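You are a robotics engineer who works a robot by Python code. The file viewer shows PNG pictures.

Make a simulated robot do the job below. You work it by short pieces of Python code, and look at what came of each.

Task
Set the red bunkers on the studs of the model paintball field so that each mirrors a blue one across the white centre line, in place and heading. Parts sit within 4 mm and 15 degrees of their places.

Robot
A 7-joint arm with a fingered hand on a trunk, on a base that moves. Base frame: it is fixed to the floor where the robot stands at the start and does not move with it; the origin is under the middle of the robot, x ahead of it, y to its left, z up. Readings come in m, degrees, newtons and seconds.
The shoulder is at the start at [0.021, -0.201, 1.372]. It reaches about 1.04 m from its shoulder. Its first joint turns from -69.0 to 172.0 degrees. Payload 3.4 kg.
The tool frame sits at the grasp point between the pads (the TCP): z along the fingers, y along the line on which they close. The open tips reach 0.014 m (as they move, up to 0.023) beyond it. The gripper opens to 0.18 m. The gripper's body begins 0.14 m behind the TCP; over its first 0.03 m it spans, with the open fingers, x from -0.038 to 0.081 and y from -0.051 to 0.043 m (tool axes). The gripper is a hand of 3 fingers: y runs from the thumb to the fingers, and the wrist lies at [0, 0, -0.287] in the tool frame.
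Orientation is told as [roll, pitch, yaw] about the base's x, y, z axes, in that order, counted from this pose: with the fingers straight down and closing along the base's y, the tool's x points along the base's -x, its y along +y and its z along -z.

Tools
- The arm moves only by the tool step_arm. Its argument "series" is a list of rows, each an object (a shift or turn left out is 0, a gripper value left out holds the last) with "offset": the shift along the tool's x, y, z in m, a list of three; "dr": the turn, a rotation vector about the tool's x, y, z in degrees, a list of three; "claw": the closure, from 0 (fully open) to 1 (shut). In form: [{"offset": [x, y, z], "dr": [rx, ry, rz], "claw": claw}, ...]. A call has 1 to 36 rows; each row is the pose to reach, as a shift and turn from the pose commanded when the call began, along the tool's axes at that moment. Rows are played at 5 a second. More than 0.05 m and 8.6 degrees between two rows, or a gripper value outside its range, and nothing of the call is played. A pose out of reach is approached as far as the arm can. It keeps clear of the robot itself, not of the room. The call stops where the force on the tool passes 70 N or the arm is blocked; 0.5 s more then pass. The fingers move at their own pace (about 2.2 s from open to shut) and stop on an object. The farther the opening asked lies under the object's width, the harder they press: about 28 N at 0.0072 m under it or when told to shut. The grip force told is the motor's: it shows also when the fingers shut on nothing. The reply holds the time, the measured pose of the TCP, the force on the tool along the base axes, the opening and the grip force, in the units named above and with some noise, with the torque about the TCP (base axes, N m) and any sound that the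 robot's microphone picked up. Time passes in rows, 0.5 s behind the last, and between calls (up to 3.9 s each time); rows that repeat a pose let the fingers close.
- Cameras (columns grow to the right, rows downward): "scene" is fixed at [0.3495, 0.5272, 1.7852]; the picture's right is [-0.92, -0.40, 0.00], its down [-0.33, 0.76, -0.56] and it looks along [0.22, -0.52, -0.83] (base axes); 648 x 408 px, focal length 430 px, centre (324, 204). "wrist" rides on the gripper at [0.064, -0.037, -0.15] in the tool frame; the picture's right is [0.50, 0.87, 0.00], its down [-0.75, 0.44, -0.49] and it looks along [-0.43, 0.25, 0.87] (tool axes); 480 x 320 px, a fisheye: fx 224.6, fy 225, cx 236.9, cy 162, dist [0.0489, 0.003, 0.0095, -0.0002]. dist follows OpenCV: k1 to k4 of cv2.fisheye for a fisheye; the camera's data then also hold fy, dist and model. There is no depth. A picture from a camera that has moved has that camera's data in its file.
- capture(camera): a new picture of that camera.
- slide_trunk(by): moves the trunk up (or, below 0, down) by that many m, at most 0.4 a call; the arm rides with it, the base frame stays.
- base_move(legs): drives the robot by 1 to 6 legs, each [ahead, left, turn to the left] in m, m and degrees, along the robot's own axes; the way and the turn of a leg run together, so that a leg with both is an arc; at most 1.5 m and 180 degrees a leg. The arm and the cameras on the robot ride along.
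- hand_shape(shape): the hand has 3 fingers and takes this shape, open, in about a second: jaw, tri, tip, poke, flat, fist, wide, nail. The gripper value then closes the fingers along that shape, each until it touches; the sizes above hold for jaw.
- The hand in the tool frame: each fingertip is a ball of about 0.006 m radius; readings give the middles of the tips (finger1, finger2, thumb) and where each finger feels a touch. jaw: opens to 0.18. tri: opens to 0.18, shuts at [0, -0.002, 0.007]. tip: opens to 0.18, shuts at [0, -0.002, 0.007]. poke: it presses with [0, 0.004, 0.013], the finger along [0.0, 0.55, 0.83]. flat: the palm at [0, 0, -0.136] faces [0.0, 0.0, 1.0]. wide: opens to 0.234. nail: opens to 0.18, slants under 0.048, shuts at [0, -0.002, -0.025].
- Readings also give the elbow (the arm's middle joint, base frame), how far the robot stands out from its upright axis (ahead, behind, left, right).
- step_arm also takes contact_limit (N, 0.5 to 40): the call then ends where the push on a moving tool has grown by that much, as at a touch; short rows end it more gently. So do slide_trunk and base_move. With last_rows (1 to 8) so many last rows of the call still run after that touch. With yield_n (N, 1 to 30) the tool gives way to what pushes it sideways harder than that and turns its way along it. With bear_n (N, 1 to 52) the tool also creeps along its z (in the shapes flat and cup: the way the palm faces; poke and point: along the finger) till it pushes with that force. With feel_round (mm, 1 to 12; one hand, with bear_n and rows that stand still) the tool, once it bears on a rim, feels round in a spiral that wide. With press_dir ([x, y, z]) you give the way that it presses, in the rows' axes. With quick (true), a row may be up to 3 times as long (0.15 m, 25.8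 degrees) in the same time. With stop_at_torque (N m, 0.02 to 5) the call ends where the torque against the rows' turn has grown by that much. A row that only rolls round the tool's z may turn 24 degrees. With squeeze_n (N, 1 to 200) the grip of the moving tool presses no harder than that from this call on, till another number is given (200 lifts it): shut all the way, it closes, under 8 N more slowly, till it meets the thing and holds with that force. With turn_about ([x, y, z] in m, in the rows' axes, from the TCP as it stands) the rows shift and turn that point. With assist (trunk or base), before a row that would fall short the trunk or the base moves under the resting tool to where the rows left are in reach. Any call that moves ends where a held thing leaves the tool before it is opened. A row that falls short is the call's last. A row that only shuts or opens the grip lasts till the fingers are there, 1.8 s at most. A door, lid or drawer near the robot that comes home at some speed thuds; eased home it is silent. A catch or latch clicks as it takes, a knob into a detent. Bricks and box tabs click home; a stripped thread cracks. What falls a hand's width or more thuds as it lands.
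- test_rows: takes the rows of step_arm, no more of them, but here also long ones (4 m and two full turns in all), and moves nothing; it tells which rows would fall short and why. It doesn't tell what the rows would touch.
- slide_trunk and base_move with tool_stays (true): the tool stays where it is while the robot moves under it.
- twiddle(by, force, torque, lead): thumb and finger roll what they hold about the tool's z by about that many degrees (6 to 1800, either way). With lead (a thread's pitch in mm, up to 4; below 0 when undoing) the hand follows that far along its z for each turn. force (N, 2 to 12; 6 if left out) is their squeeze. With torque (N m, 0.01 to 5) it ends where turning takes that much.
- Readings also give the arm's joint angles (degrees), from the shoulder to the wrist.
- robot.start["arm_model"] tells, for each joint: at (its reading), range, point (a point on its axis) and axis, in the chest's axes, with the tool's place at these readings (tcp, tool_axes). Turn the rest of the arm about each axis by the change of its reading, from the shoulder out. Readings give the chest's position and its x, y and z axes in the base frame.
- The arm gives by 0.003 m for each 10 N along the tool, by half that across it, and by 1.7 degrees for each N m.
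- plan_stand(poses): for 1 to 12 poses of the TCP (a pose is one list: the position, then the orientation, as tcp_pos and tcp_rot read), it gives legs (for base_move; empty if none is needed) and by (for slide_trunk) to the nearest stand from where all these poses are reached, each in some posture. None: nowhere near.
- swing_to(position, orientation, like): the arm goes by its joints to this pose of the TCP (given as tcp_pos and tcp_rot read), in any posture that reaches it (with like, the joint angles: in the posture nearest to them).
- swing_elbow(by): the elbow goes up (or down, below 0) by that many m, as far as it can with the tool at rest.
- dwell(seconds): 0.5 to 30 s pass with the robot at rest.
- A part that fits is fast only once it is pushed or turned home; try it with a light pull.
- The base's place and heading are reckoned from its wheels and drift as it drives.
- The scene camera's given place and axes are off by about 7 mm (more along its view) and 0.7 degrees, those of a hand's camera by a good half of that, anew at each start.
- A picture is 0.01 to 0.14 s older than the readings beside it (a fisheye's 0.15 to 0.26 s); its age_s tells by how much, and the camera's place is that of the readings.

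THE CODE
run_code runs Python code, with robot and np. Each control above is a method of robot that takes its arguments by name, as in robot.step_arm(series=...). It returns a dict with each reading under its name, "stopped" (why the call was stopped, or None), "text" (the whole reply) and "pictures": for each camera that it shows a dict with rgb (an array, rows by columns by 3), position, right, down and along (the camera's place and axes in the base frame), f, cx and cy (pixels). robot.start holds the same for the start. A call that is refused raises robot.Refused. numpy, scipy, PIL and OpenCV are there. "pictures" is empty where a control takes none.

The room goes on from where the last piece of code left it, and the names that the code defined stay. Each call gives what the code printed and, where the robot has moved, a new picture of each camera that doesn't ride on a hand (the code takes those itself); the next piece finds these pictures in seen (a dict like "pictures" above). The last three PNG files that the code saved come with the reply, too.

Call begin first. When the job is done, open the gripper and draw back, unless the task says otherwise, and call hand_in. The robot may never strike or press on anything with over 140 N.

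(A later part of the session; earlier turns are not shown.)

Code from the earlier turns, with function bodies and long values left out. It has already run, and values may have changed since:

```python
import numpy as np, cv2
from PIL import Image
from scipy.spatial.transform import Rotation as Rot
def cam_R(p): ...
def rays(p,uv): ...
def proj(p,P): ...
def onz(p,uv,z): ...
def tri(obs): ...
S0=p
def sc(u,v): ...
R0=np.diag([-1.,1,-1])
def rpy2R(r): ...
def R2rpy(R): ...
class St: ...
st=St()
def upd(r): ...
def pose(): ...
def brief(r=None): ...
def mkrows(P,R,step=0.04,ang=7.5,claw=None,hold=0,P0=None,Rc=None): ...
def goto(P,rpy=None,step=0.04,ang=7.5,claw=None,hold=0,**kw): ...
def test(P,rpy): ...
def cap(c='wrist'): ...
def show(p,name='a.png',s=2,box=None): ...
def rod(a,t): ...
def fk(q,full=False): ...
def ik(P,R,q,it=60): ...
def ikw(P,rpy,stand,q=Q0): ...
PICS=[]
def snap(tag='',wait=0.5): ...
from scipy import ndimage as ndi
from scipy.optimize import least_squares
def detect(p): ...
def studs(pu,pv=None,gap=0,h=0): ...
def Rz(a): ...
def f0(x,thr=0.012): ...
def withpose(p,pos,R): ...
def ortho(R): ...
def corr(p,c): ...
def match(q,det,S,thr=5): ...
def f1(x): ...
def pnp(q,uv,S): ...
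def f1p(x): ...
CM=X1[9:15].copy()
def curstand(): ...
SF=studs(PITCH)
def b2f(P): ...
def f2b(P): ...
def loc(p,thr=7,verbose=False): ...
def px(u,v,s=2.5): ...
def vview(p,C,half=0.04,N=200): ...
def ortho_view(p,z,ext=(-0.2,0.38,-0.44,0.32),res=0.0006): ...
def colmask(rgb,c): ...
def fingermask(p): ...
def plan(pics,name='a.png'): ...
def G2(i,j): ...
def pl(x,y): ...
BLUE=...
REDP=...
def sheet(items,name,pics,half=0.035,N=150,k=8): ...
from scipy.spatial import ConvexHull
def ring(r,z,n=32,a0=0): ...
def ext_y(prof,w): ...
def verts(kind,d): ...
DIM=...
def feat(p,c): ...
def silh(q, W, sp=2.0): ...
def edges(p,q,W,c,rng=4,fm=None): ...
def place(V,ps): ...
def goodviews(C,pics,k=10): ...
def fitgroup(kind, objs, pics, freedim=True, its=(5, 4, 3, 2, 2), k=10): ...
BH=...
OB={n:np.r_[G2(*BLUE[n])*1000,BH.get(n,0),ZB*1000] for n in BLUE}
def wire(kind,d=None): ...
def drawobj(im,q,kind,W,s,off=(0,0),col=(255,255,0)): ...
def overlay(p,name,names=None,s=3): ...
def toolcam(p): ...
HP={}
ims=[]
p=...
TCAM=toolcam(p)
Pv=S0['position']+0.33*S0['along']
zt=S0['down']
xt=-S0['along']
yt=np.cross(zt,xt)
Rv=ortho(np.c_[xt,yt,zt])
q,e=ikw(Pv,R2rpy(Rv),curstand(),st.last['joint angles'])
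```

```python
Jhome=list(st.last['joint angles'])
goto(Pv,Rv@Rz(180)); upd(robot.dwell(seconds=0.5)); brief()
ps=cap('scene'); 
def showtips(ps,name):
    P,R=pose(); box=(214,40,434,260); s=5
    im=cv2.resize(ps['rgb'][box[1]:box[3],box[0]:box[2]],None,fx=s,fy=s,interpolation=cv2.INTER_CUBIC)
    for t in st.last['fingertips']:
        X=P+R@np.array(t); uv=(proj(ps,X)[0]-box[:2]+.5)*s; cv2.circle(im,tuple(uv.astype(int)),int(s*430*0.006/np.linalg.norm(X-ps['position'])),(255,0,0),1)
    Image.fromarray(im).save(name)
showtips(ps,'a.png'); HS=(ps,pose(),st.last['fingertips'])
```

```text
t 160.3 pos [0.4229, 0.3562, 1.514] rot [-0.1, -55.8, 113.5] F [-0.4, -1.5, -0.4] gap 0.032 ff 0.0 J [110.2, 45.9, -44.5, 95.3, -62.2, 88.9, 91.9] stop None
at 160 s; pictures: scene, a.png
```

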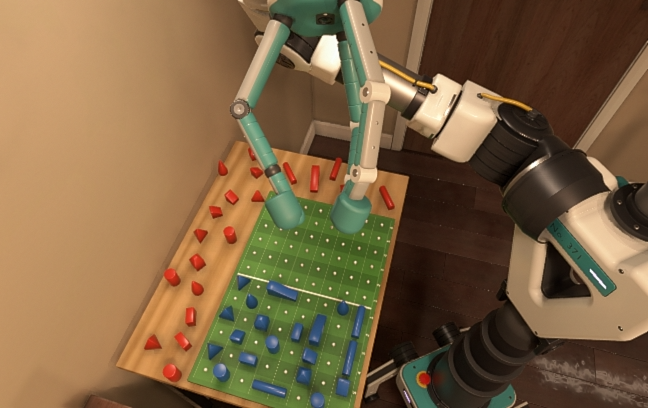

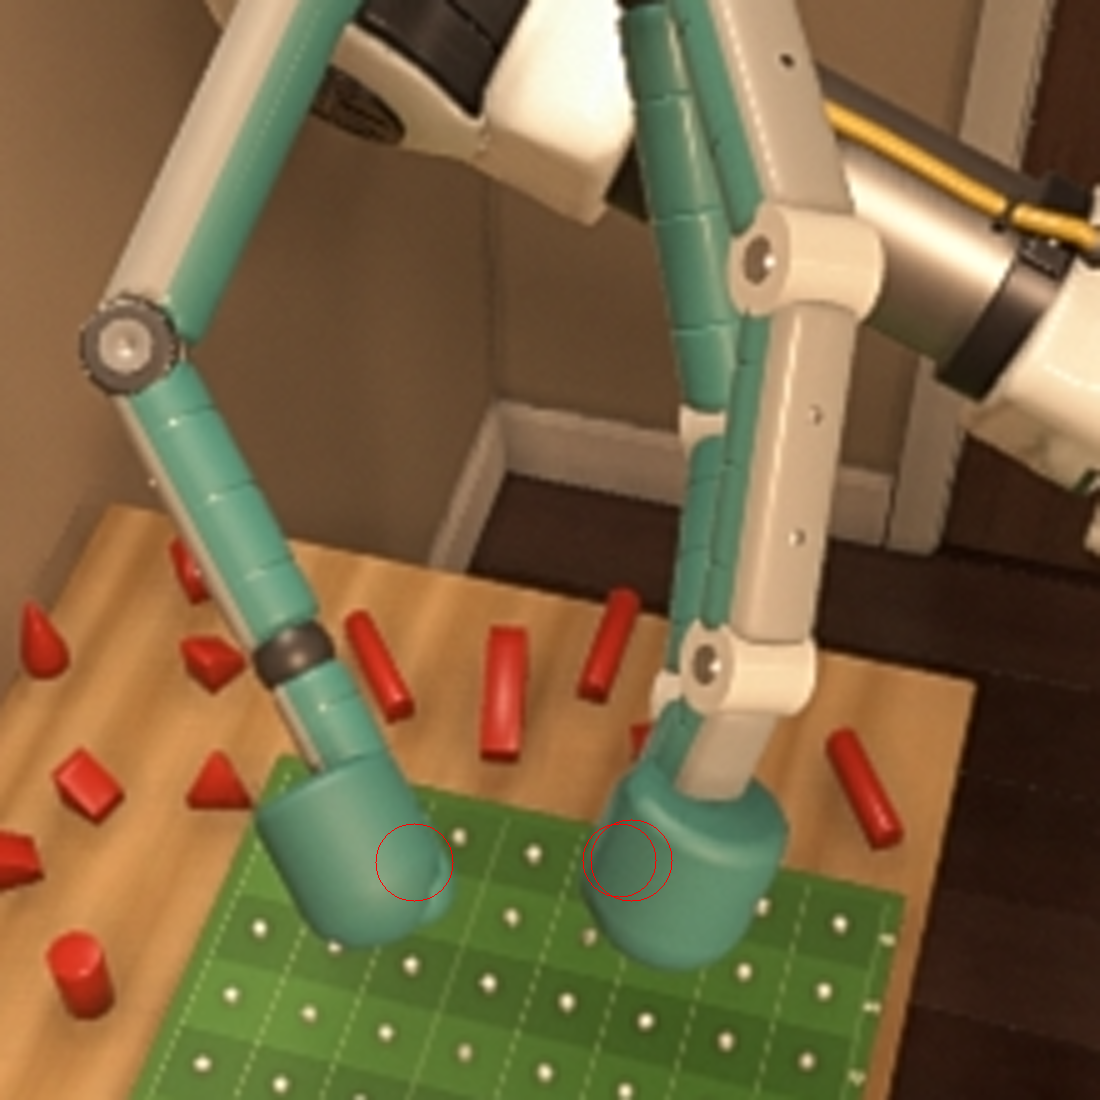

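```python
goto([0.6,0.1,1.05],[0,0,90]); brief()
FYAW=7.348
def RF(yaw,lean=0):  # tool orientation in field frame; lean>0 tilts wrist toward -u (away from wall)
    return Rot.from_euler('y',-lean,degrees=True).as_matrix()@Rz(yaw)@R0
st.err=np.zeros(3)
def gotoF(P,R,**kw): return goto(f2b(np.array(P)-st.err),st.FR@R,**kw)
def poseF():
    P,R=pose(); return b2f(P)+st.err, st.FR.T@R
def look(tag='',wait=0.5,verbose=True,use=True):
    p=loc(snap(tag,wait),verbose=verbose)
    if use and p['n']>=8: st.err=p['err'].copy()
    return p
# thumb direction in field = yaw-90
c=np.r_[G2(3,2),0.05]
gotoF(c,RF(105)); p=look('touch'); gotoF(np.r_[c[:2],0.018],RF(105)); p=look('touch'); brief()
r=gotoF(np.r_[c[:2],0.0],RF(105),step=0.002,contact_limit=2.5); print(r['text']); 
p=look('touch',use=False); print(st.last['text']); show(p,'a.png',2.5)
```

```text
t 164.1 pos [0.6013, 0.0997, 1.0491] rot [-0.1, -0.2, 89.8] F [0.2, -0.7, -0.6] gap 0.032 ff 0.0 J [73.8, 86.0, -59.8, 121.5, -84.7, 101.3, 81.5] stop None
touch n 41 e 0.15 tcpF [ -21.3513 -146.582    50.8834] err [0.1079 0.2795 0.0834] rot [ 0.17 -0.07 -0.02]
touch n 35 e 0.13 tcpF [ -21.1841 -144.6418   16.3348] err [-0.8222  0.748   0.1348] rot [ 0.1  -0.06  0.05]
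t 168.3 pos [0.5692, 0.0162, 0.8333] rot [0.4, 0.1, 112.5] F [-1.4, -0.4, 0.2] gap 0.032 ff 0.0 J [53.4, 97.7, -79.6, 126.3, -103.2, 65.6, 55.2] stop None
STOP: stopped in row 7: the force on the tool changed by as much as was asked; the commanded pose now lies on the row's line, as far along as the tool got
time: 170.2
tcp_pos: [0.5711, 0.015, 0.8263]
tcp_rot: [0.0, 0.1, 112.5]
force: [0.0, -0.5, 0.9]
moment: [0.02, 0.03, -0.02]
finger_gap: 0.0322
finger_force: 0.0
shape: jaw
fingertips: [[0.0195, 0.0103, 0.007], [-0.0192, 0.0108, 0.0064], [0.0001, -0.0217, 0.0069]]
touch: [[0.019, 0.0115, 0.0151], [-0.0204, 0.0108, 0.0132], -]
joint angles: [52.7, 97.3, -80.1, 126.0, -104.4, 64.5, 55.8]
elbow: [0.5325, -0.293, 1.2794]
joints allow a turn about the tool's z of: [110.0, -220.0]
trunk travel left (down, up): [-0.37, 0.173]
robot x, y, heading: [0.0987, 0.0989, 45.8]
stands out: [0.359, 0.286, 0.261, 0.665]
chest position: [0.1128, 0.1014, 1.2629]
chest axes: [[0.698, 0.7156, -0.0274], [-0.7157, 0.6984, 0.0058], [0.0232, 0.0156, 0.9996]]
stopped in row 7: the force on the tool changed by as much as was asked; the commanded pose now lies on the row's line, as far along as the tool got
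touch n 36 e 0.20 tcpF [ -20.2605 -146.1937    9.7561] err [-0.0586 -0.4808  0.7561] rot [0.16 0.01 0.05]
time: 170.7
tcp_pos: [0.5694, 0.0159, 0.8261]
tcp_rot: [-0.1, 0.1, 112.5]
force: [0.1, -0.3, 1.1]
mean force: [-0.15, 0.22, 1.14]
moment: [0.02, 0.01, 0.0]
finger_gap: 0.0325
finger_force: 0.0
shape: jaw
fingertips: [[0.0195, 0.0114, 0.0079], [-0.0192, 0.0108, 0.0064], [0.0001, -0.0217, 0.0069]]
touch: [-, [-0.0209, 0.011, 0.0149], -]
joint angles: [52.7, 97.2, -80.1, 126.2, -104.5, 64.5, 56.1]
elbow: [0.5325, -0.293, 1.2794]
trunk travel left (down, up): [-0.37, 0.173]
robot x, y, heading: [0.0987, 0.0989, 45.8]
stands out: [0.36, 0.286, 0.261, 0.665]
chest position: [0.1129, 0.1014, 1.2629]
chest axes: [[0.698, 0.7156, -0.0274], [-0.7157, 0.6984, 0.0058], [0.0233, 0.0156, 0.9996]]
at 171 s; pictures: scene, a.png
```

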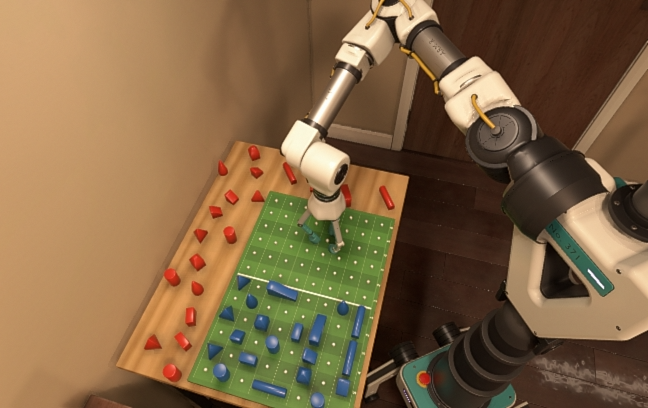

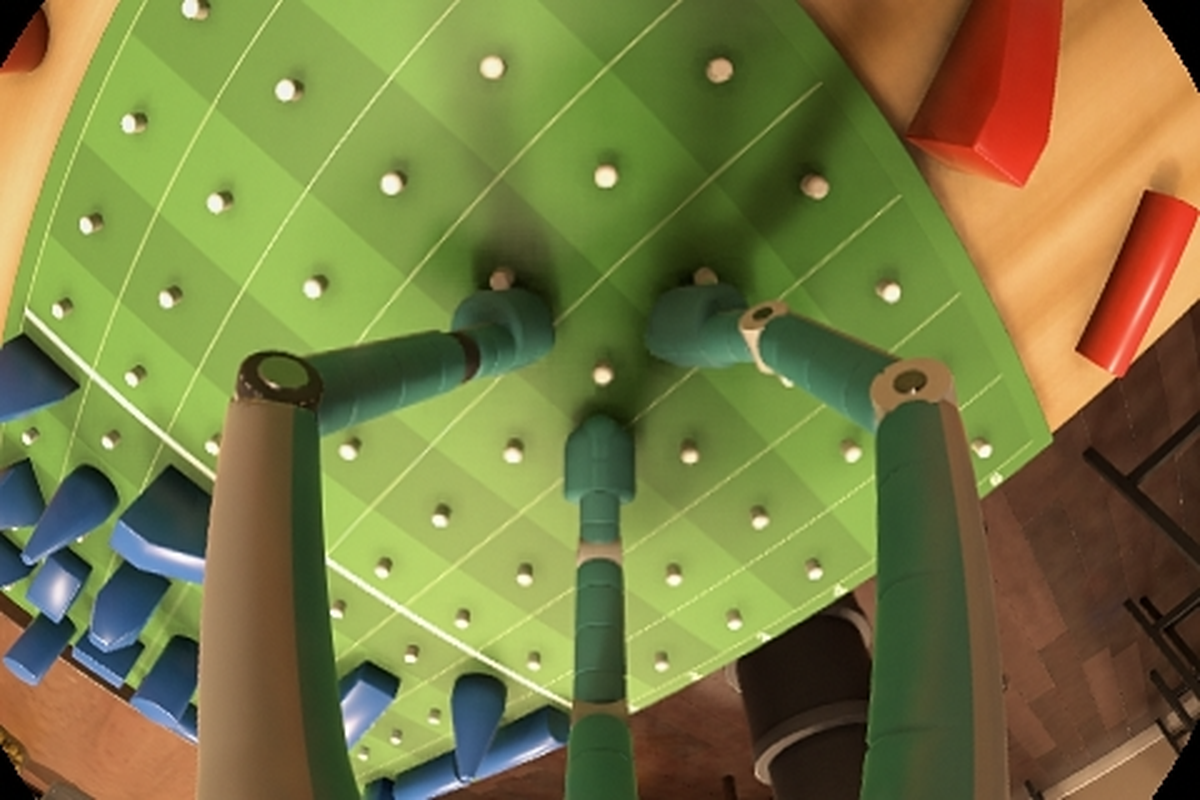

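```python
def rel(d,n=1,hold=0,**kw):
    # shift in field axes relative to the commanded pose
    R=pose()[1]; o=R.T@st.FR@np.array(d,float)
    rows=[{'offset':[float(x) for x in o*i/n]} for i in list(range(1,n+1))+[n]*hold]
    r=upd(robot.step_arm(series=rows,**kw)); return r
rel([0,0,0.03],3); upd(robot.dwell(seconds=0.5)); P0=poseF()[0]; cum=np.zeros(3)
for d in [(0,0,0),(0,0,0),(1,0,0),(1,0,0),(1,0,0),(-1,0,0),(-1,0,0),(0,1,0),(0,1,0),(0,-1,0),(0,-1,0),(0,0,-5),(0,0,-5),(0,0,5),(0,0,5),(0.4,0,0),(0.4,0,0),(10,0,0),(-10,0,0)]:
    rel(np.array(d)/1000); cum+=d; a=(poseF()[0]-P0)*1000-cum; upd(robot.dwell(seconds=0.5)); b=(poseF()[0]-P0)*1000-cum
    p=look('t',0,False,False)
    print(d,a.round(1),b.round(1),'vis',((p['tcpF']-P0)*1000-cum).round(1),st.last['tcp_rot'])
del PICS[-19:]
```

```text
(0, 0, 0) [-0.1 -0.1  0. ] [-0.1 -0.1  0. ] vis [ 1.1 -0.7 -0.5] [0.0, 0.1, 112.5]
(0, 0, 0) [-0.1 -0.1  0. ] [-0.1 -0.1  0. ] vis [ 1.1 -0.6 -0.5] [0.0, 0.1, 112.5]
(1, 0, 0) [-1.  -1.1 -0.5] [-1.  -1.1 -0.6] vis [-0.4 -0.6  0.4] [0.0, 0.1, 112.5]
(1, 0, 0) [ 0.5  0.8 -0.5] [ 0.7  0.9 -0.5] vis [ 0.7 -1.3 -0.8] [0.0, 0.1, 112.5]
(1, 0, 0) [1.4 0.7 1.7] [1.5 0.8 1.8] vis [ 1.7 -0.1  2.5] [-0.1, 0.1, 112.5]
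(-1, 0, 0) [1.2 0.3 0.6] [0.7 0.2 0.5] vis [ 2.3 -2.1  1.3] [0.0, 0.1, 112.5]
(-1, 0, 0) [1.7 0.2 0.5] [1.8 0.6 0. ] vis [ 2.3 -0.3 -1.5] [0.0, 0.1, 112.5]
(0, 1, 0) [ 1.8 -0.5  0. ] [ 1.9 -0.5  0. ] vis [ 2.4 -1.4 -1.5] [0.0, 0.1, 112.5]
(0, 1, 0) [ 1.  -2.7 -0.4] [ 1.1 -2.5 -0.4] vis [ 2.5 -3.3 -0.8] [0.0, 0.1, 112.5]
(0, -1, 0) [ 0.1 -1.2 -0.7] [-0.  -1.3 -0.9] vis [ 1.  -2.6 -1. ] [0.0, 0.1, 112.5]
(0, -1, 0) [ 0.4 -0.8 -1.1] [ 1.4 -0.4  0. ] vis [ 0.9 -0.9  0.4] [0.0, 0.1, 112.5]
(0, 0, -5) [ 1.2  1.4 -0.5] [ 1.4  1.5 -0.5] vis [ 2.6  0.3 -1. ] [0.0, 0.1, 112.5]
(0, 0, -5) [1.1 0.3 1.8] [0.9 0.3 1.7] vis [ 0.8 -0.8  2.3] [0.0, 0.1, 112.5]
(0, 0, 5) [ 2.  -0.9  0.7] [ 2.1 -0.7  0.9] vis [ 3.3 -0.6  1.1] [0.0, 0.1, 112.5]
(0, 0, 5) [2.  1.3 0.5] [2.2 1.4 0.7] vis [1.8 1.  2.1] [-0.1, 0.1, 112.5]
(0.4, 0, 0) [1.7 1.3 0.7] [1.7 1.3 0.7] vis [1.4 0.9 2. ] [0.0, 0.1, 112.5]
(0.4, 0, 0) [1.3 1.3 0.7] [3.2 0.5 0.2] vis [ 3.2  0.8 -0.7] [0.0, 0.1, 112.5]
(10, 0, 0) [ 1.5 -0.6  0.7] [ 1.7 -0.5  0.8] vis [ 1.9 -0.3  0.7] [-0.1, 0.1, 112.5]
(-10, 0, 0) [ 0.8 -0.2  0.6] [ 0.6 -0.4  0.5] vis [ 0.5 -2.3 -0.9] [0.0, 0.1, 112.5]
at 193 s; pictures: scene
```

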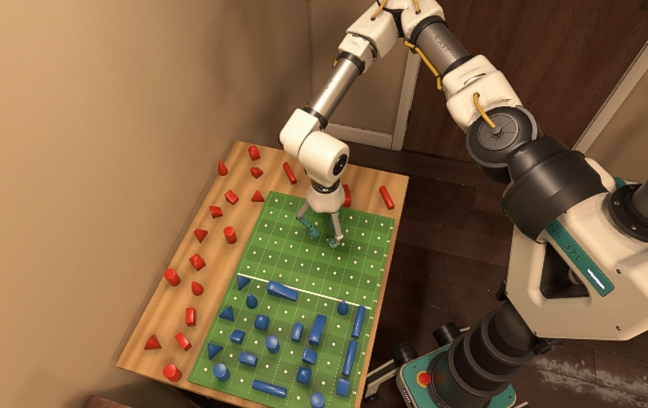

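```python
# centre line: find its apparent v on plane z=0 from each view, solve for true z
A=[];b=[]
for p in PICS:
    if 'F' not in p or p['tag']=='hand': continue
    fm=fingermask(p)
    for u in [-0.12,-0.06,0,0.06,0.12]:
        vv=np.arange(-0.008,0.0081,0.0002); prof=0; bad=False
        for du in np.linspace(-0.008,0.008,9):
            uv=proj(p['F'],np.c_[np.full(len(vv),u+du),vv,np.full(len(vv),-0.006)]).astype(np.float32)
            if uv.min()<3 or uv[:,0].max()>476 or uv[:,1].max()>316 or fm[uv[:,1].astype(int),uv[:,0].astype(int)].any(): bad=True;break
            c=cv2.remap(p['rgb'],uv[None,:,0],uv[None,:,1],cv2.INTER_LINEAR)[0].astype(float)
            if (c[:,2]>c[:,1]).any(): bad=True;break
            prof=prof+c[:,2]
        if bad: continue
        w=np.clip(prof-(prof.max()+np.median(prof))/2,0,None); v0=(w*vv).sum()/w.sum()
        o=p['F']['position']; sl=(v0-o[1])/(o[2]+0.006)
        A.append([1,sl]); b.append(v0)
A=np.array(A);b=np.array(b); x=least_squares(lambda x:A@x-b,[0,0],loss='soft_l1',f_scale=0.0002).x; print(len(b),'line v',x[0],'z',-0.006+x[1],np.median(abs(A@x-b)))
c=np.array([-0.07,-0.378,0.06])
gotoF([-0.03,-0.2,0.07],RF(90)); gotoF(c,RF(90),claw=0.9); p=look('touch'); gotoF(np.r_[c[:2],0.010],RF(90)); p=look('touch')
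r=rel([0,0,-0.016],8,contact_limit=2.5); print(r['stopped'])
r=upd(robot.step_arm(series=[{}]*6,bear_n=3)); p=look('touch',use=False); print(st.last['text'])
rel([0,0,0.06],3)
```

```text
104 line v -0.0003911543954780326 z -0.006125998318605956 7.582135465923512e-05
touch n 32 e 0.21 tcpF [ -69.8884 -379.408    59.8354] err [-0.1603  1.8047  0.1354] rot [ 0.04 -0.15  0.  ]
touch n 25 e 0.13 tcpF [ -70.0309 -377.6214   11.1186] err [-0.3282  0.2673  0.7186] rot [ 0.03 -0.13  0.05]
stopped in row 8: the force on the tool changed by as much as was asked; the commanded pose now lies on the row's line, as far along as the tool got
touch n 19 e 0.10 tcpF [ -67.7745 -378.9259   -1.507 ] err [0.7091 1.2374 0.693 ] rot [-0.01 -0.1  -0.09]
time: 202.7
tcp_pos: [0.5515, -0.2228, 0.8149]
tcp_rot: [-0.3, 0.2, 97.4]
force: [-1.1, 0.1, 3.6]
mean force: [-0.2, -0.31, 3.76]
moment: [0.03, 0.0, 0.03]
finger_gap: 0.0179
finger_force: 0.0
shape: jaw
fingertips: [[0.0136, 0.0081, 0.0064], [-0.0131, 0.0084, 0.0066], [-0.0001, -0.0167, 0.0069]]
touch: [[0.0117, 0.0083, 0.0153], [-0.0132, 0.0085, 0.0147], [-0.0013, -0.0174, 0.015]]
joint angles: [57.0, 127.3, -106.9, 118.3, -92.2, 40.9, 27.1]
elbow: [0.371, -0.3708, 1.3739]
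trunk travel left (down, up): [-0.37, 0.173]
robot x, y, heading: [0.0987, 0.0989, 45.8]
stands out: [0.287, 0.286, 0.261, 0.658]
chest position: [0.1103, 0.1, 1.2625]
chest axes: [[0.698, 0.7156, -0.0259], [-0.7157, 0.6984, 0.0056], [0.0221, 0.0146, 0.9996]]
at 204 s; pictures: scene
```

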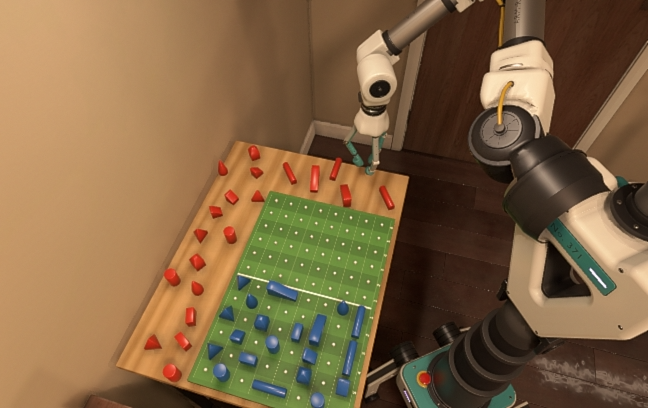

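```python
ZB=-0.0061; ZT=-0.0161
for n in OB: OB[n][3]=(ZB if n in BLUE else ZT)*1000
import io,contextlib
with contextlib.redirect_stdout(io.StringIO()):
    for kind in DIM: OB.update(fitgroup(kind,{n:OB[n] for n in OB if n[:3]==kind},PICS,its=(2,2)))
print({k:np.round(v,1).tolist() for k,v in DIM.items()})
from scipy.spatial import cKDTree
def surf(kind):
    V=verts(kind,DIM[kind])*1000; h=ConvexHull(V); P=[]
    for s in h.simplices:
        a,b,c=V[s]; n=int(max(np.linalg.norm(a-b),np.linalg.norm(a-c),np.linalg.norm(b-c))/1.5)+1
        for i in range(n+1):
            for j in range(n+1-i): P.append(a+(b-a)*i/n+(c-a)*j/n)
    P=np.array(P); _,k=np.unique((P/1.0).round(),axis=0,return_index=True); return cKDTree(P[k]),h.equations
SURF={k:surf(k) for k in DIM}
def dist_obj(kind,ps,X):
    L=(X-[ps[0],ps[1],ps[3]])@Rz(ps[2]); t,eq=SURF[kind]; d=t.query(L)[0]; ins=(L@eq[:,:3].T+eq[:,3]).max(1)<0; return np.where(ins,-d,d)
FS=np.array([(0,0,7),(7,1.5,10),(13,12,12),(16,25,9),(18.7,36,8),(24,46,8),(30,57,8),(37,70,8),(44,83,9)],float)
def fspheres(c,phi,h,r):
    X=[];R=[]
    for a in (phi,phi+120,phi+240):
        e=np.array([np.cos(np.radians(a)),np.sin(np.radians(a))])
        X.append(np.c_[c[0]+(r+FS[:,0])*e[0],c[1]+(r+FS[:,0])*e[1],h+FS[:,1]]);R.append(FS[:,2])
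    return np.vstack(X),np.concatenate(R)
def dist_fixed(X):
    d=np.linalg.norm(X[:,None,:2]-SF[None,:,:2]*1000,axis=2).min(1)
    ds=np.hypot(np.maximum(d-3.4,0),np.maximum(X[:,2]-0.5,0))
    return ds
def dist_board(X):
    return np.linalg.norm(np.c_[np.maximum(abs(X[:,0])-177,0),np.maximum(abs(X[:,1])-261,0),np.maximum(X[:,2]-ZB*1000,0)],axis=1)
def gopts(kind):
    # (thumb dir, along offset, x shift, ball height, r)
    if kind=='can': return [(a,0,0,33,20.4) for a in range(0,120,5)]
    if kind=='con': return [(a,0,0,15,18.5) for a in range(0,120,5)]
    if kind=='dor': return [(60,0,0,12,16.2)]
    if kind=='tem': return [(a,0,0,23,21.8) for a in (0,90,180,270)]
    if kind=='brk': return [(a,6.7,0,19,16.9) for a in (0,180)]+[(a,-4.85,0,19,19.5) for a in (90,270)]
    if kind=='cak': return [(0,2.5,0,11,20.3)]
    if kind=='wng': return [(a,-5.6,6,15,22.3) for a in (90,270)]+[(0,21.3,0,24,19.3)]
    if kind=='snk': return [(a,-4.85,x,10.5,19.5) for a in (90,270) for x in (0,-8,8)]
def gpose(ps,g):
    phi=ps[2]+g[0]; e=np.array([np.cos(np.radians(phi)),np.sin(np.radians(phi))]); ex=np.array([np.cos(np.radians(ps[2])),np.sin(np.radians(ps[2]))])
    return ps[:2]+g[1]*e+g[2]*ex,phi,ps[3]+g[3]
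def clear(ps,g,others,op,board=False):
    c,phi,h=gpose(ps,g); X,R=fspheres(c,phi,h,g[4]+op); best=((dist_fixed(X)-R).min(),'stud')
    if board: best=min(best,((dist_board(X)-R).min(),'board'))
    for n,o in others.items():
        if np.hypot(*(o[:2]-ps[:2]))<130: best=min(best,((dist_obj(n[:3],o,X)-R).min(),n))
    return best
TG={}
for n,(i,j) in BLUE.items(): TG[n+'t']=np.r_[G2(i,11-j)*1000,-BH.get(n,0),ZB*1000]
BO={n:OB[n] for n in BLUE}
rem=dict(TG); order=[]
while rem:
    c=[]
    for n in rem:
        oth={**BO,**{m:rem[m] for m in rem if m!=n}}
        c.append(max((clear(rem[n],g,oth,3)+(n,g) for g in gopts(n[:3]))))
    b=max(c); order.append(b); del rem[b[2]]
for b in order[::-1]: print(b[2],BLUE[b[2][:4]][0],11-BLUE[b[2][:4]][1],b[3],round(b[0],1),b[1])
print('picks')
for n in REDP:
    oth={m:OB[m] for m in REDP if m!=n}; L=[(g[0],)+clear(OB[n],g,oth,5,True) for g in gopts(n[:3])]
    if n[:3] in('can','con'): L=L[::4]
    print(n,OB[n][:3].round(0),[(a,round(float(b),1),c) for a,b,c in L])
```

```text
{'can': [14.0, 44.7], 'con': [13.6, 9.8, 3.6, 49.6], 'tem': [25.8, 29.6, 9.9, 44.6], 'dor': [20.9, 10.5, 4.1, 36.9], 'brk': [35.2, 17.4, 26.5], 'cak': [27.5, 23.3, 10.7, 27.9, 6.0], 'wng': [69.2, 21.8, 10.9, 35.8, 15.2], 'snk': [71.1, 17.7, 10.8, 19.0]}
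dor3t 7 5 (60, 0, 0, 12, 16.2) -8.4 dor3
wng2t 4.5 5 (270, -5.6, 6, 15, 22.3) -4.1 wng2
cak2t 2 2 (0, 2.5, 0, 11, 20.3) -1.9 stud
brk2t 3 3 (270, -4.85, 0, 19, 19.5) 9.6 stud
wng1t 2 3.5 (270, -5.6, 6, 15, 22.3) -3.6 brk2t
cak1t 0 1 (0, 2.5, 0, 11, 20.3) -1.9 stud
cak3t 6 2 (0, 2.5, 0, 11, 20.3) -1.9 stud
dor2t 7 3 (60, 0, 0, 12, 16.2) 4.0 stud
dor1t 7 1 (60, 0, 0, 12, 16.2) 4.0 stud
con1t 1 5 (45, 0, 0, 15, 18.5) 6.1 stud
con2t 6 4 (105, 0, 0, 15, 18.5) 6.1 stud
snk2t 0 2.5 (90, -4.85, -8, 10.5, 19.5) 7.3 stud
snk3t 0 4.5 (90, -4.85, 8, 10.5, 19.5) 7.3 snk2t
brk1t 5 1 (90, -4.85, 0, 19, 19.5) 9.6 stud
snk1t 3.5 0 (270, -4.85, -8, 10.5, 19.5) 7.3 stud
tem1t 2 1 (270, 0, 0, 23, 21.8) 9.1 stud
tem2t 5 3 (0, 0, 0, 23, 21.8) 9.1 stud
can3t 4 2 (105, 0, 0, 33, 20.4) 16.4 brk2t
can1t 1 0 (100, 0, 0, 33, 20.4) 19.5 stud
can2t 6 0 (80, 0, 0, 33, 20.4) 19.5 stud
picks
canA [209. 257.  -0.] [(0, 19.1, 'board'), (20, 13.3, 'brkA'), (40, 12.9, 'brkA'), (60, 14.5, 'board'), (80, 14.5, 'board'), (100, 15.5, 'board')]
canB [ 311.   55. -105.] [(0, 10.9, 'temA'), (20, 13.6, 'conA'), (40, 9.6, 'conA'), (60, 15.6, 'conA'), (80, 12.7, 'temA'), (100, 9.6, 'temA')]
canC [222. -91. -55.] [(0, 17.7, 'board'), (20, 19.1, 'board'), (40, 23.0, 'board'), (60, 26.2, 'board'), (80, 20.8, 'board'), (100, 18.2, 'board')]
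snkA [-141. -325.  123.] [(90, 14.8, 'board'), (90, 20.8, 'board'), (90, 9.1, 'board'), (270, 35.4, 'board'), (270, 41.9, 'board'), (270, 29.0, 'board')]
snkB [  20. -385.   89.] [(90, 3.2, 'wngB'), (90, 4.9, 'wngB'), (90, 1.5, 'wngB'), (270, 11.0, 'wngB'), (270, 17.7, 'wngA'), (270, 3.9, 'wngB')]
snkC [ 144. -336.  129.] [(90, 23.3, 'wngB'), (90, 28.2, 'wngB'), (90, 18.9, 'board'), (270, 15.9, 'wngB'), (270, 19.6, 'wngB'), (270, 12.1, 'wngB')]
cakA [ 292. -155.   36.] [(0, 4.5, 'cakB')]
cakB [ 269. -209.  -19.] [(0, 10.9, 'cakA')]
cakC [ 235. -313.   63.] [(0, 3.4, 'temB')]
temA [273.  -1. -29.] [(0, 15.5, 'canB'), (90, 2.1, 'canB'), (180, 10.0, 'canB'), (270, 10.5, 'conA')]
temB [ 266. -373.   43.] [(0, 25.6, 'cakC'), (90, 12.8, 'cakC'), (180, 11.8, 'cakC'), (270, 26.0, 'cakC')]
brkA [220. 187. -30.] [(0, 16.0, 'canA'), (180, -0.4, 'brkB'), (90, -4.2, 'brkB'), (270, 6.7, 'brkB')]
brkB [229. 131. 113.] [(0, -0.0, 'brkA'), (180, 9.2, 'conA'), (90, -4.7, 'brkA'), (270, 14.3, 'board')]
dorA [285. 208.  52.] [(60, 12.5, 'brkA')]
dorB [304. -77.  -8.] [(60, 22.5, 'cakA')]
dorC [ 201. -232.   45.] [(60, -4.7, 'board')]
wngA [ -29. -303.  112.] [(90, -3.4, 'board'), (270, 9.0, 'board'), (0, 5.5, 'board')]
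wngB [  66. -328.  -79.] [(90, 11.6, 'snkC'), (270, 2.8, 'snkB'), (0, 9.3, 'snkB')]
conA [246.  63.  21.] [(0, 11.4, 'canB'), (20, 6.5, 'temA'), (40, 3.5, 'temA'), (60, 9.0, 'brkB'), (80, 4.3, 'brkB'), (100, 3.7, 'canB')]
conB [ 333. -294.   14.] [(0, 40.2, 'cakB'), (20, 44.2, 'cakC'), (40, 35.7, 'cakC'), (60, 33.7, 'cakC'), (80, 39.2, 'cakC'), (100, 41.8, 'cakB')]
at 204 s; pictures: none, as the robot has not moved
```

```python
c=G2(3,2)+[0.002,0]
gotoF(np.r_[c,0.05],RF(90),claw=0.82); p=look('touch',verbose=False)
# thumb along +u for yaw 90
c=G2(3,2)-[0.004,0]
gotoF(np.r_[c,0.022],RF(90)); p=look('touch'); gotoF(np.r_[c,0.012],RF(90),step=0.003,contact_limit=3); p=look('touch'); print(st.last['force'])
r=rel([0.018,0,0],9,contact_limit=2.0); print(r['text'])
p=look('touch',use=False); print('thumb ball to stud mm',(np.r_[G2(4,2),0]-(p['tcpF']+p['RF']@p['tips'][2]))*1000); show(p,'a.png',5,(140,70,340,230))
rel([-0.004,0,0.0],1); rel([0,0,0.06],3)
```

```text
touch n 42 e 0.16 tcpF [ -25.356  -146.3591   23.1461] err [0.1598 0.6851 1.2461] rot [ 0.14 -0.14  0.09]
STOP: stopped in row 4: the force on the tool changed by as much as was asked; the commanded pose now lies on the row's line, as far along as the tool got
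touch n 39 e 0.23 tcpF [ -27.1699 -148.0257    8.8674] err [-1.4429 -0.9079 -0.1326] rot [ 0.1  -0.07 -0.01]
[-0.4, -0.2, 0.4]
time: 213.5
tcp_pos: [0.5809, 0.0164, 0.8262]
tcp_rot: [0.2, -0.3, 97.4]
force: [-3.5, -0.5, 2.1]
moment: [0.01, -0.04, -0.01]
finger_gap: 0.0316
finger_force: 0.1
shape: jaw
fingertips: [[0.0197, 0.0122, 0.0069], [-0.0201, 0.0119, 0.0065], [0.0001, -0.0218, 0.0076]]
touch: [-, -, [-0.0008, -0.0273, 0.0087]]
joint angles: [52.3, 96.9, -79.7, 123.8, -102.9, 63.9, 68.6]
elbow: [0.5344, -0.2973, 1.2803]
joints allow a turn about the tool's z of: [100.0, -240.0]
trunk travel left (down, up): [-0.372, 0.17]
robot x, y, heading: [0.0987, 0.099, 45.8]
stands out: [0.365, 0.286, 0.261, 0.664]
chest position: [0.1113, 0.1005, 1.2664]
chest axes: [[0.6981, 0.7156, -0.0258], [-0.7157, 0.6984, 0.0055], [0.0219, 0.0146, 0.9997]]
stopped in row 9: the force on the tool changed by as much as was asked; the commanded pose now lies on the row's line, as far along as the tool got
touch n 36 e 0.20 tcpF [  -9.6998 -146.7852    8.7718] err [-0.4587 -0.0621 -0.2282] rot [ 0.1  -0.   -0.02]
thumb ball to stud mm [ 8.8392  0.519  -1.0592]
at 216 s; pictures: scene, a.png
```

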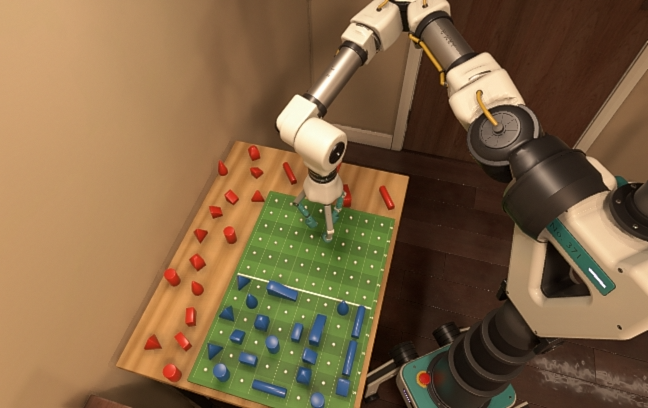

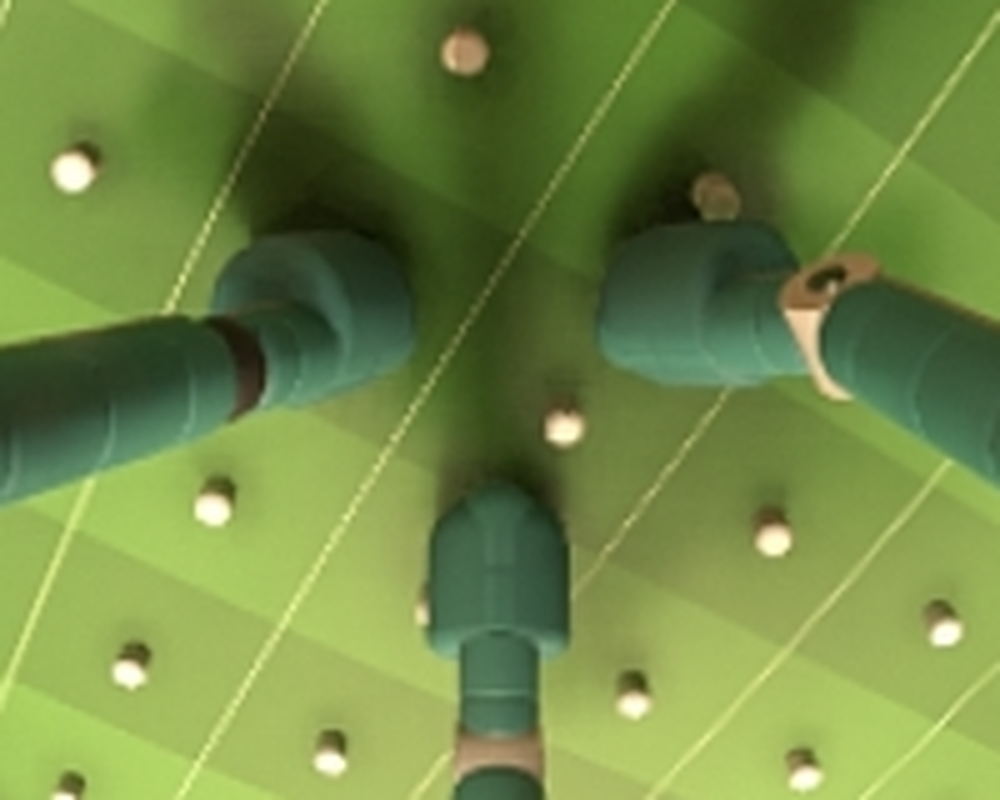

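```python
n0=len(PICS)
for k in range(5):
    a=look('t',0.5,False,False)['tcpF']; 
    r=upd(robot.step_arm(series=[{}]*2,bear_n=3)); b=look('t',0.5,False,False)['tcpF']
    print('bear',((b-a)*1000).round(1),r['stopped'])
    rel([0,0,(a-b)[2]],1); c=look('t',0.5,False,False)['tcpF']; print('   up',((c-b)*1000).round(1))
for k in range(3):
    a=look('t',0.5,False,False)['tcpF']; 
    r=rel([0,0,-0.012],6,contact_limit=5); b=look('t',0.5,False,False)['tcpF']
    print('cl',((b-a)*1000).round(1),r['stopped'])
    rel([0,0,0.012],6); c=look('t',0.5,False,False)['tcpF']; print('   up',((c-b)*1000).round(1))
del PICS[n0:]
```

```text
bear [ 2.1 -0.7 -1.7] None
   up [-0.7  0.7  0.4]
bear [-0.1  1.8 -1.6] None
   up [-0.2 -1.2  1. ]
bear [-0.1 -1.1 -1.7] None
   up [3.8 0.5 1.8]
bear [-2.6 -0.6 -2.5] None
   up [ 0.6 -0.7  3.3]
bear [-3.   1.1 -3.3] None
   up [ 3.3 -0.5  5.8]
cl [ -1.3   0.  -13.4] None
   up [ 2.  -0.6 12.4]
cl [ -0.6   0.8 -12.2] None
   up [-0.3  0.4 12.3]
cl [ -1.3  -0.  -12.3] None
   up [-0.9  0.7 13.2]
at 245 s; pictures: scene
```

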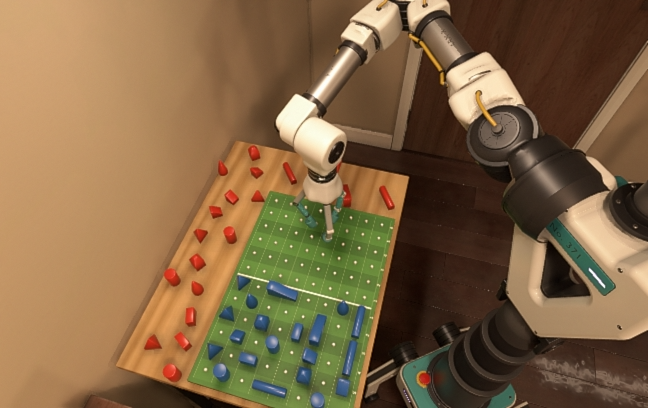

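```python
# ---- tracked aim (field frame, m) ----
st.x=poseF()[0]; st.P=np.ones(3)*4.; st.Rc=poseF()[1]; st.moved=True; st.claw=0.82
def kf(z,var):
    K=st.P/(st.P+var); st.x=st.x+K*(z-st.x); st.P=(1-K)*st.P
def mv(P=None,R=None,step=0.04,ang=7.5,claw=None,hold=0,quiet=False,**kw):
    P=st.x.copy() if P is None else np.array(P,float); same=R is None
    if same: R=st.Rc
    rows=mkrows(P,R,step,ang,claw,hold,st.x,st.Rc)
    if same:
        for row in rows: row.pop('dr')
    if len(rows)>36:
        Rm=st.Rc@Rot.from_rotvec(Rot.from_matrix(st.Rc.T@R).as_rotvec()/2).as_matrix()
        r=mv((P+st.x)/2,None if same else Rm,step,ang,claw,0,quiet,**kw)
        return r if r['stopped'] else mv(P,None if same else R,step,ang,claw,hold,quiet,**kw)
    r=upd(robot.step_arm(series=rows,**kw)); d=P-st.x; L=np.linalg.norm(d)
    if claw is not None: st.claw=claw
    rd,Rr=poseF(); st.moved=True
    if r['stopped'] or 'bear_n' in kw:
        if not quiet and r['stopped']: print('  STOP:',r['stopped'][:110],'F',r['force'])
        if 'bear_n' in kw or L<1e-6: e=np.array(kw.get('press_dir',[0,0,1.])); e=st.Rc@e; st.x=P.copy()
        else: e=d/L
        st.x=st.x+e*((rd-st.x)@e); st.P=st.P+2*e**2+(L*10)**2
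        if 'feel_round' in kw or np.linalg.norm(rd-st.x)>0.006: st.x=rd; st.P=st.P+2
        if not same: st.Rc=Rr
    else:
        a=np.linalg.norm(Rot.from_matrix(st.Rc.T@R).as_rotvec())
        st.x=P.copy(); st.P=st.P+(L*12)**2+(a*1.0)**2+0.01
        if not same: st.Rc=st.Rc@Rot.from_matrix(st.Rc.T@R).as_matrix(); st.Rc=ortho(0.5*st.Rc+0.5*Rr)
        if np.linalg.norm(rd-st.x)>0.008: print('  OFF AIM',((rd-st.x)*1000).round(1),r['joint angles']); st.x=rd; st.Rc=Rr; st.P+=4
    for ln in r['text'].split('\n'):
        if 'sound' in ln or 'heard' in ln: print('  ',ln)
    return r
def fmask(p):
    q=toolcam(p); m=np.zeros((320,480),np.uint8); r=p['gap']*500+6
    for t in p['tips']:
        rr=np.hypot(t[0],t[1])*1000; e=t[:2]/np.hypot(t[0],t[1])
        kn=66+(rr-22)*0.25
        pts=[(rr,0,7),(rr+6,1.5,10.5),(rr+12,12,12),(rr+14,20,7),(rr+(kn-rr)*0.425,36,7.5),(kn,83,9),(40,140,10)]
        for a,b in zip(pts[:-1],pts[1:]):
            for s in np.linspace(0,1,14):
                c=np.array(a)*(1-s)+np.array(b)*s; X=np.r_[e*c[0],7-c[1]]/1000; D=np.linalg.norm(X-q['position'])
                uv=proj(q,X)[0]; cv2.circle(m,tuple(np.clip(uv,-2000,2000).round().astype(int)),int(228*c[2]/1000/D+1.5),1,-1)
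    a=p['rgb'].astype(float); teal=(a[...,2]>0.62*a[...,1])&(a[...,1]>1.15*a[...,0])&(a[...,2]<1.05*a[...,1])
    red=(a[...,1]<0.45*a[...,0])
    near=ndi.binary_dilation(m>0,iterations=6)
    m=ndi.binary_dilation(ndi.binary_opening(teal&near),iterations=4)|((m>0)&~ndi.binary_dilation(red,iterations=2))
    yy,xx=np.mgrid[:320,:480]; return m|(np.hypot(xx-237,yy-162)>262)
def see(tag='',wait=0.5,upd_kf=True):
    p=loc(snap(tag,wait)); p['fm']=fmask(p)
    if p['n']>=8:
        st.err=0.5*st.err+0.5*p['err']
        if st.moved and upd_kf: kf(p['tcpF'],1.1); st.moved=False
    else: print('  few studs',p['n'])
    return p
def fitpose(name,ps,pics,free_z=False,its=(5,3,2),tilt=False):
    kind=name[:3]; V=verts(kind,DIM[kind]); x=np.r_[ps,0,0].astype(float); x0=x.copy()
    sig=np.array([5,5,10,5 if free_z else 0.01,5 if tilt else .01,5 if tilt else .01])
    def pl_(x): return V@(Rot.from_rotvec([x[4],x[5],0],degrees=True).as_matrix()@Rz(x[2])).T+x[[0,1,3]]/1000
    for rng in its:
        W=pl_(x); obs=[(p['F'],edges(p,p['F'],W,'r',rng,p['fm'])) for p in pics]
        def f(x):
            W=pl_(x); return np.r_[np.concatenate([((proj(q,W[A]*(1-T[:,None])+W[B]*T[:,None])-E)*N).sum(1) for q,(A,B,T,N,E,_) in obs]),(x-x0)/sig*0.7]
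        s=least_squares(f,x,loss='soft_l1',f_scale=0.4,max_nfev=20); x=s.x
    n=len(s.fun)-6; tot=sum(o[1][5] for o in obs)
    return (x if tilt else x[:4]),(n,tot,round(float(np.median(abs(s.fun[:-6]))),2) if n else 9)
def crop(p,kind,W,half=55,s=4,mask=False):
    c=proj(p['F'],W.mean(0))[0]; x0=int(np.clip(c[0]-half,0,480-2*half));y0=int(np.clip(c[1]-half,0,320-2*half))
    a=p['rgb'].copy()
    if mask: a[p['fm']]=a[p['fm']]//2
    im=cv2.resize(a[y0:y0+2*half,x0:x0+2*half],None,fx=s,fy=s,interpolation=cv2.INTER_CUBIC); drawobj(im,p['F'],kind,W,s,(x0,y0)); return im
def Wof(n,ps): return place(verts(n[:3],DIM[n[:3]]),ps)
def clawfor(r): return float(np.clip(1-(r-6)*2/179.,0,1))
SAFE=0.085
LOG=[]
def savelog(name='a.png',per=3):
    L=LOG[-9:]; 
    while len(L)%per: L=L+[np.zeros_like(L[0])]
    Image.fromarray(np.vstack([np.hstack(L[i:i+per]) for i in range(0,len(L),per)])).save(name); LOG.clear()
def graspF(ps,g,k,lean):
    c,phi,h=gpose(ps,g); R=RF(phi+90+120*k,lean); return np.r_[c,h]/1000-R[:,2]*0.007,R
def approach(n,g,k=0,lean=0,op=6):
    P,R=graspF(OB[n],g,k,lean)
    if st.x[2]<SAFE-0.01: mv(np.r_[st.x[:2],SAFE])
    top=OB[n][3]/1000+verts(n[:3],DIM[n[:3]])[:,2].max()
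    mv(np.r_[P[:2]-[0.02*(lean>0),0],SAFE],R,claw=clawfor(g[4]+op)); p1=see('pick')
    mv(np.r_[P[:2],max(top+0.018,P[2]+0.02)]); p2=see('pick')
    ps,info=fitpose(n,OB[n],[p1,p2]); print(n,'refit',(ps-OB[n]).round(1),info); 
    if n[:3] in('can','con'): ps[2]=OB[n][2]
    OB[n]=ps; LOG.append(crop(p2,n[:3],Wof(n,ps),mask=True))
    return p2
OB['canC'][2]=0; g=(0,0,0,22,20.0)
p=approach('canC',g); brief(); savelog(); show(p,'b.png',2)
```

```text
canC refit [ 0.5 -0.4 14.9 -0. ] (82, 106, 0.18)
t 250.1 pos [0.8032, 0.1023, 0.8641] rot [-0.1, 0.0, 97.6] F [0.6, 0.7, -0.2] gap 0.0397 ff 0.1 J [60.0, 74.9, -66.6, 82.1, -97.3, 81.8, 44.3] stop None
at 250 s; pictures: scene, a.png, b.png
```

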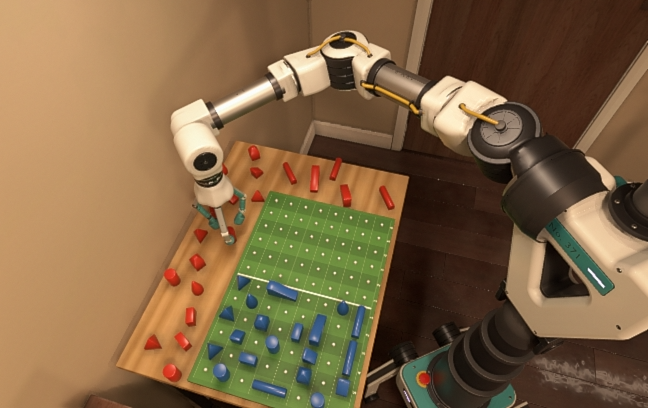

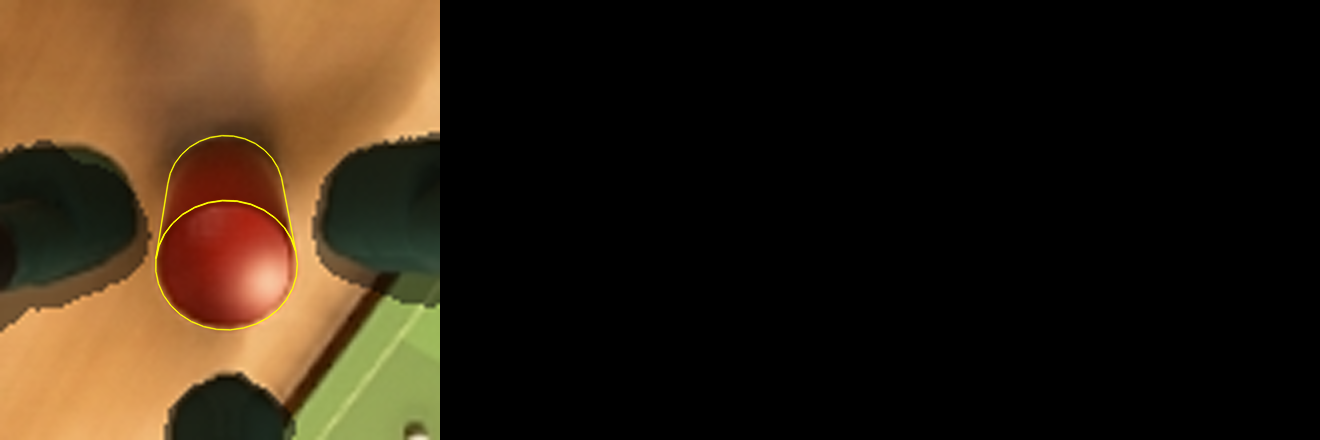

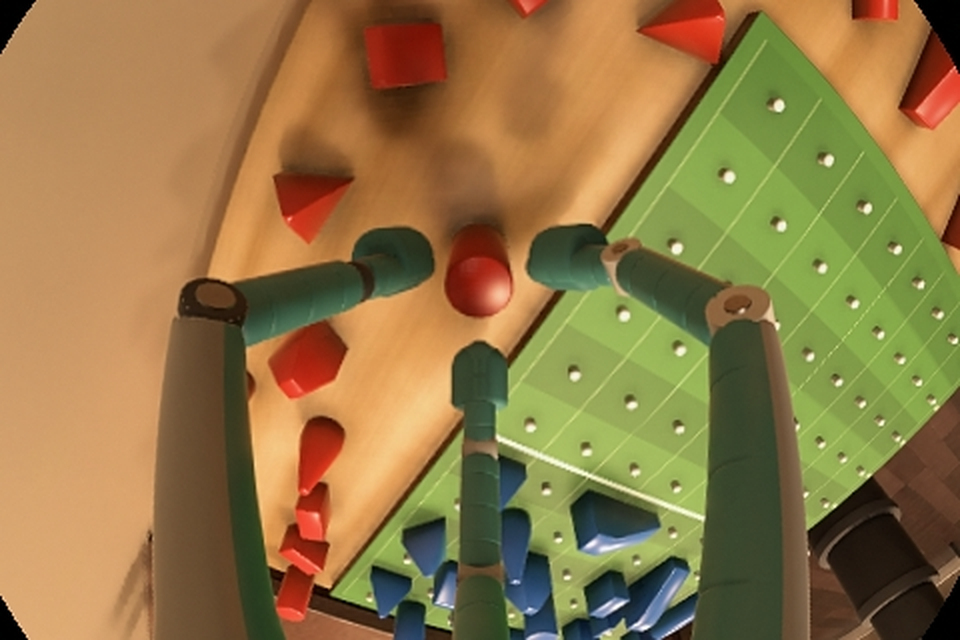

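```python
def touchline():
    return [l for l in st.last['text'].split('\n') if l.startswith('touch')]
def grab(n,g,k=0,lean=0,sq=10):
    P,R=graspF(OB[n],g,k,lean)
    r=mv(P,step=0.006,contact_limit=3)
    if r['stopped']: return None
    p=see('pick')
    for i in range(3):
        e=(p['tcpF']-P)*1000
        if np.hypot(*e[:2])<1.3 and abs(e[2])<1.6: break
        mv(P,contact_limit=3); p=see('pick')
    print(' at grip, err',((p['tcpF']-P)*1000).round(1),i)
    r=upd(robot.step_arm(series=[{'claw':1.0}]*3,squeeze_n=sq)); st.claw=1.0
    p=see('held'); print(' gap',p['gap'],'ff',st.last['finger_force'],'F',st.last['force'],'r',(np.hypot(p['tips'][:,0],p['tips'][:,1])*1000).round(1),touchline())
    ps,info=fitpose(n,OB[n],[p],tilt=True); print(' moved',(ps[:4]-OB[n]).round(1),'tilt',ps[4:].round(1),info)
    Rp=Rot.from_rotvec([ps[4],ps[5],0],degrees=True).as_matrix()@Rz(OB[n][2] if n[:3] in('can','con') else ps[2]); tp=ps[[0,1,3]]/1000
    st.held=n; st.hR=p['RF'].T@Rp; st.ht=p['RF'].T@(tp-p['tcpF']); print(' in hand',(st.ht*1000).round(1))
    LOG.append(crop(p,n[:3],heldW(p),mask=False)); return p
def heldpose(p): return p['tcpF']+p['RF']@st.ht, p['RF']@st.hR
def heldW(p):
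    t,R=heldpose(p); return verts(st.held[:3],DIM[st.held[:3]])@R.T+t
def refit_held(p,sz=0.7,stilt=2.0,its=(4,2,2),apply=True):
    kind=st.held[:3]; V=verts(kind,DIM[kind]); t,R=heldpose(p); x=np.zeros(6); piv=p['tcpF']+p['RF']@[0,0,0.007]
    sig=np.array([2,2,sz,stilt,stilt,0.01 if kind in('can','con') else 5])
    def tr(x):
        dR=Rot.from_rotvec(x[3:],degrees=True).as_matrix(); return piv+dR@(t-piv)+x[:3]/1000,dR@R
    def pl_(x): a,b=tr(x); return V@b.T+a
    q=p['F']
    for rng in its:
        A,B,T,N,E,tot=edges(p,q,pl_(x),'r',rng,p['fm'])
        def f(x):
            W=pl_(x); return np.r_[((proj(q,W[A]*(1-T[:,None])+W[B]*T[:,None])-E)*N).sum(1),x/sig*0.7]
        s=least_squares(f,x,loss='soft_l1',f_scale=0.4,max_nfev=20); x=s.x
    t2,R2=tr(x)
    if apply and len(A)>12: st.hR=p['RF'].T@R2; st.ht=p['RF'].T@(t2-p['tcpF'])
    return ((t2-t)*1000).round(1),x[3:].round(1),(len(A),tot,round(float(np.median(abs(s.fun[:-6]))),2) if len(A) else 9)
def lift(n):
    mv(st.x+[0,0,0.012],step=0.004); 
    zb=(st.Rc@st.ht)[2]
    mv(np.r_[st.x[:2],0.062-zb],step=0.025); p=see('held'); print(' lifted',refit_held(p),'gap',p['gap'],touchline()); LOG.append(crop(p,n[:3],heldW(p))); return p
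p=grab('canC',g)
if p: p=lift('canC')
savelog()
```

```text
at grip, err [-0.7  0.9 -0.4] 2
 gap 0.0236 ff 9.9 F [-0.9, -0.7, 0.3] r [20.4 18.2 15.8] ['touch: [[0.0128, 0.0075, 0.0071], [-0.0115, 0.0077, 0.007], [0.0002, -0.0132, 0.0062]]']
 moved [ 1.5 -1.3 -9.4 -0. ] tilt [ 0.3 -2. ] (46, 86, 0.25)
 in hand [ 2.4 -2.  28.6]
 lifted (array([-2.7,  0.4, -1.8]), array([-0.7,  2.8, -0. ]), (37, 86, 0.25)) gap 0.0247 ['touch: [[0.0134, 0.0077, 0.0063], [-0.0125, 0.0069, 0.0069], [-0.0003, -0.0132, 0.0057]]']
at 262 s; pictures: scene, a.png
```

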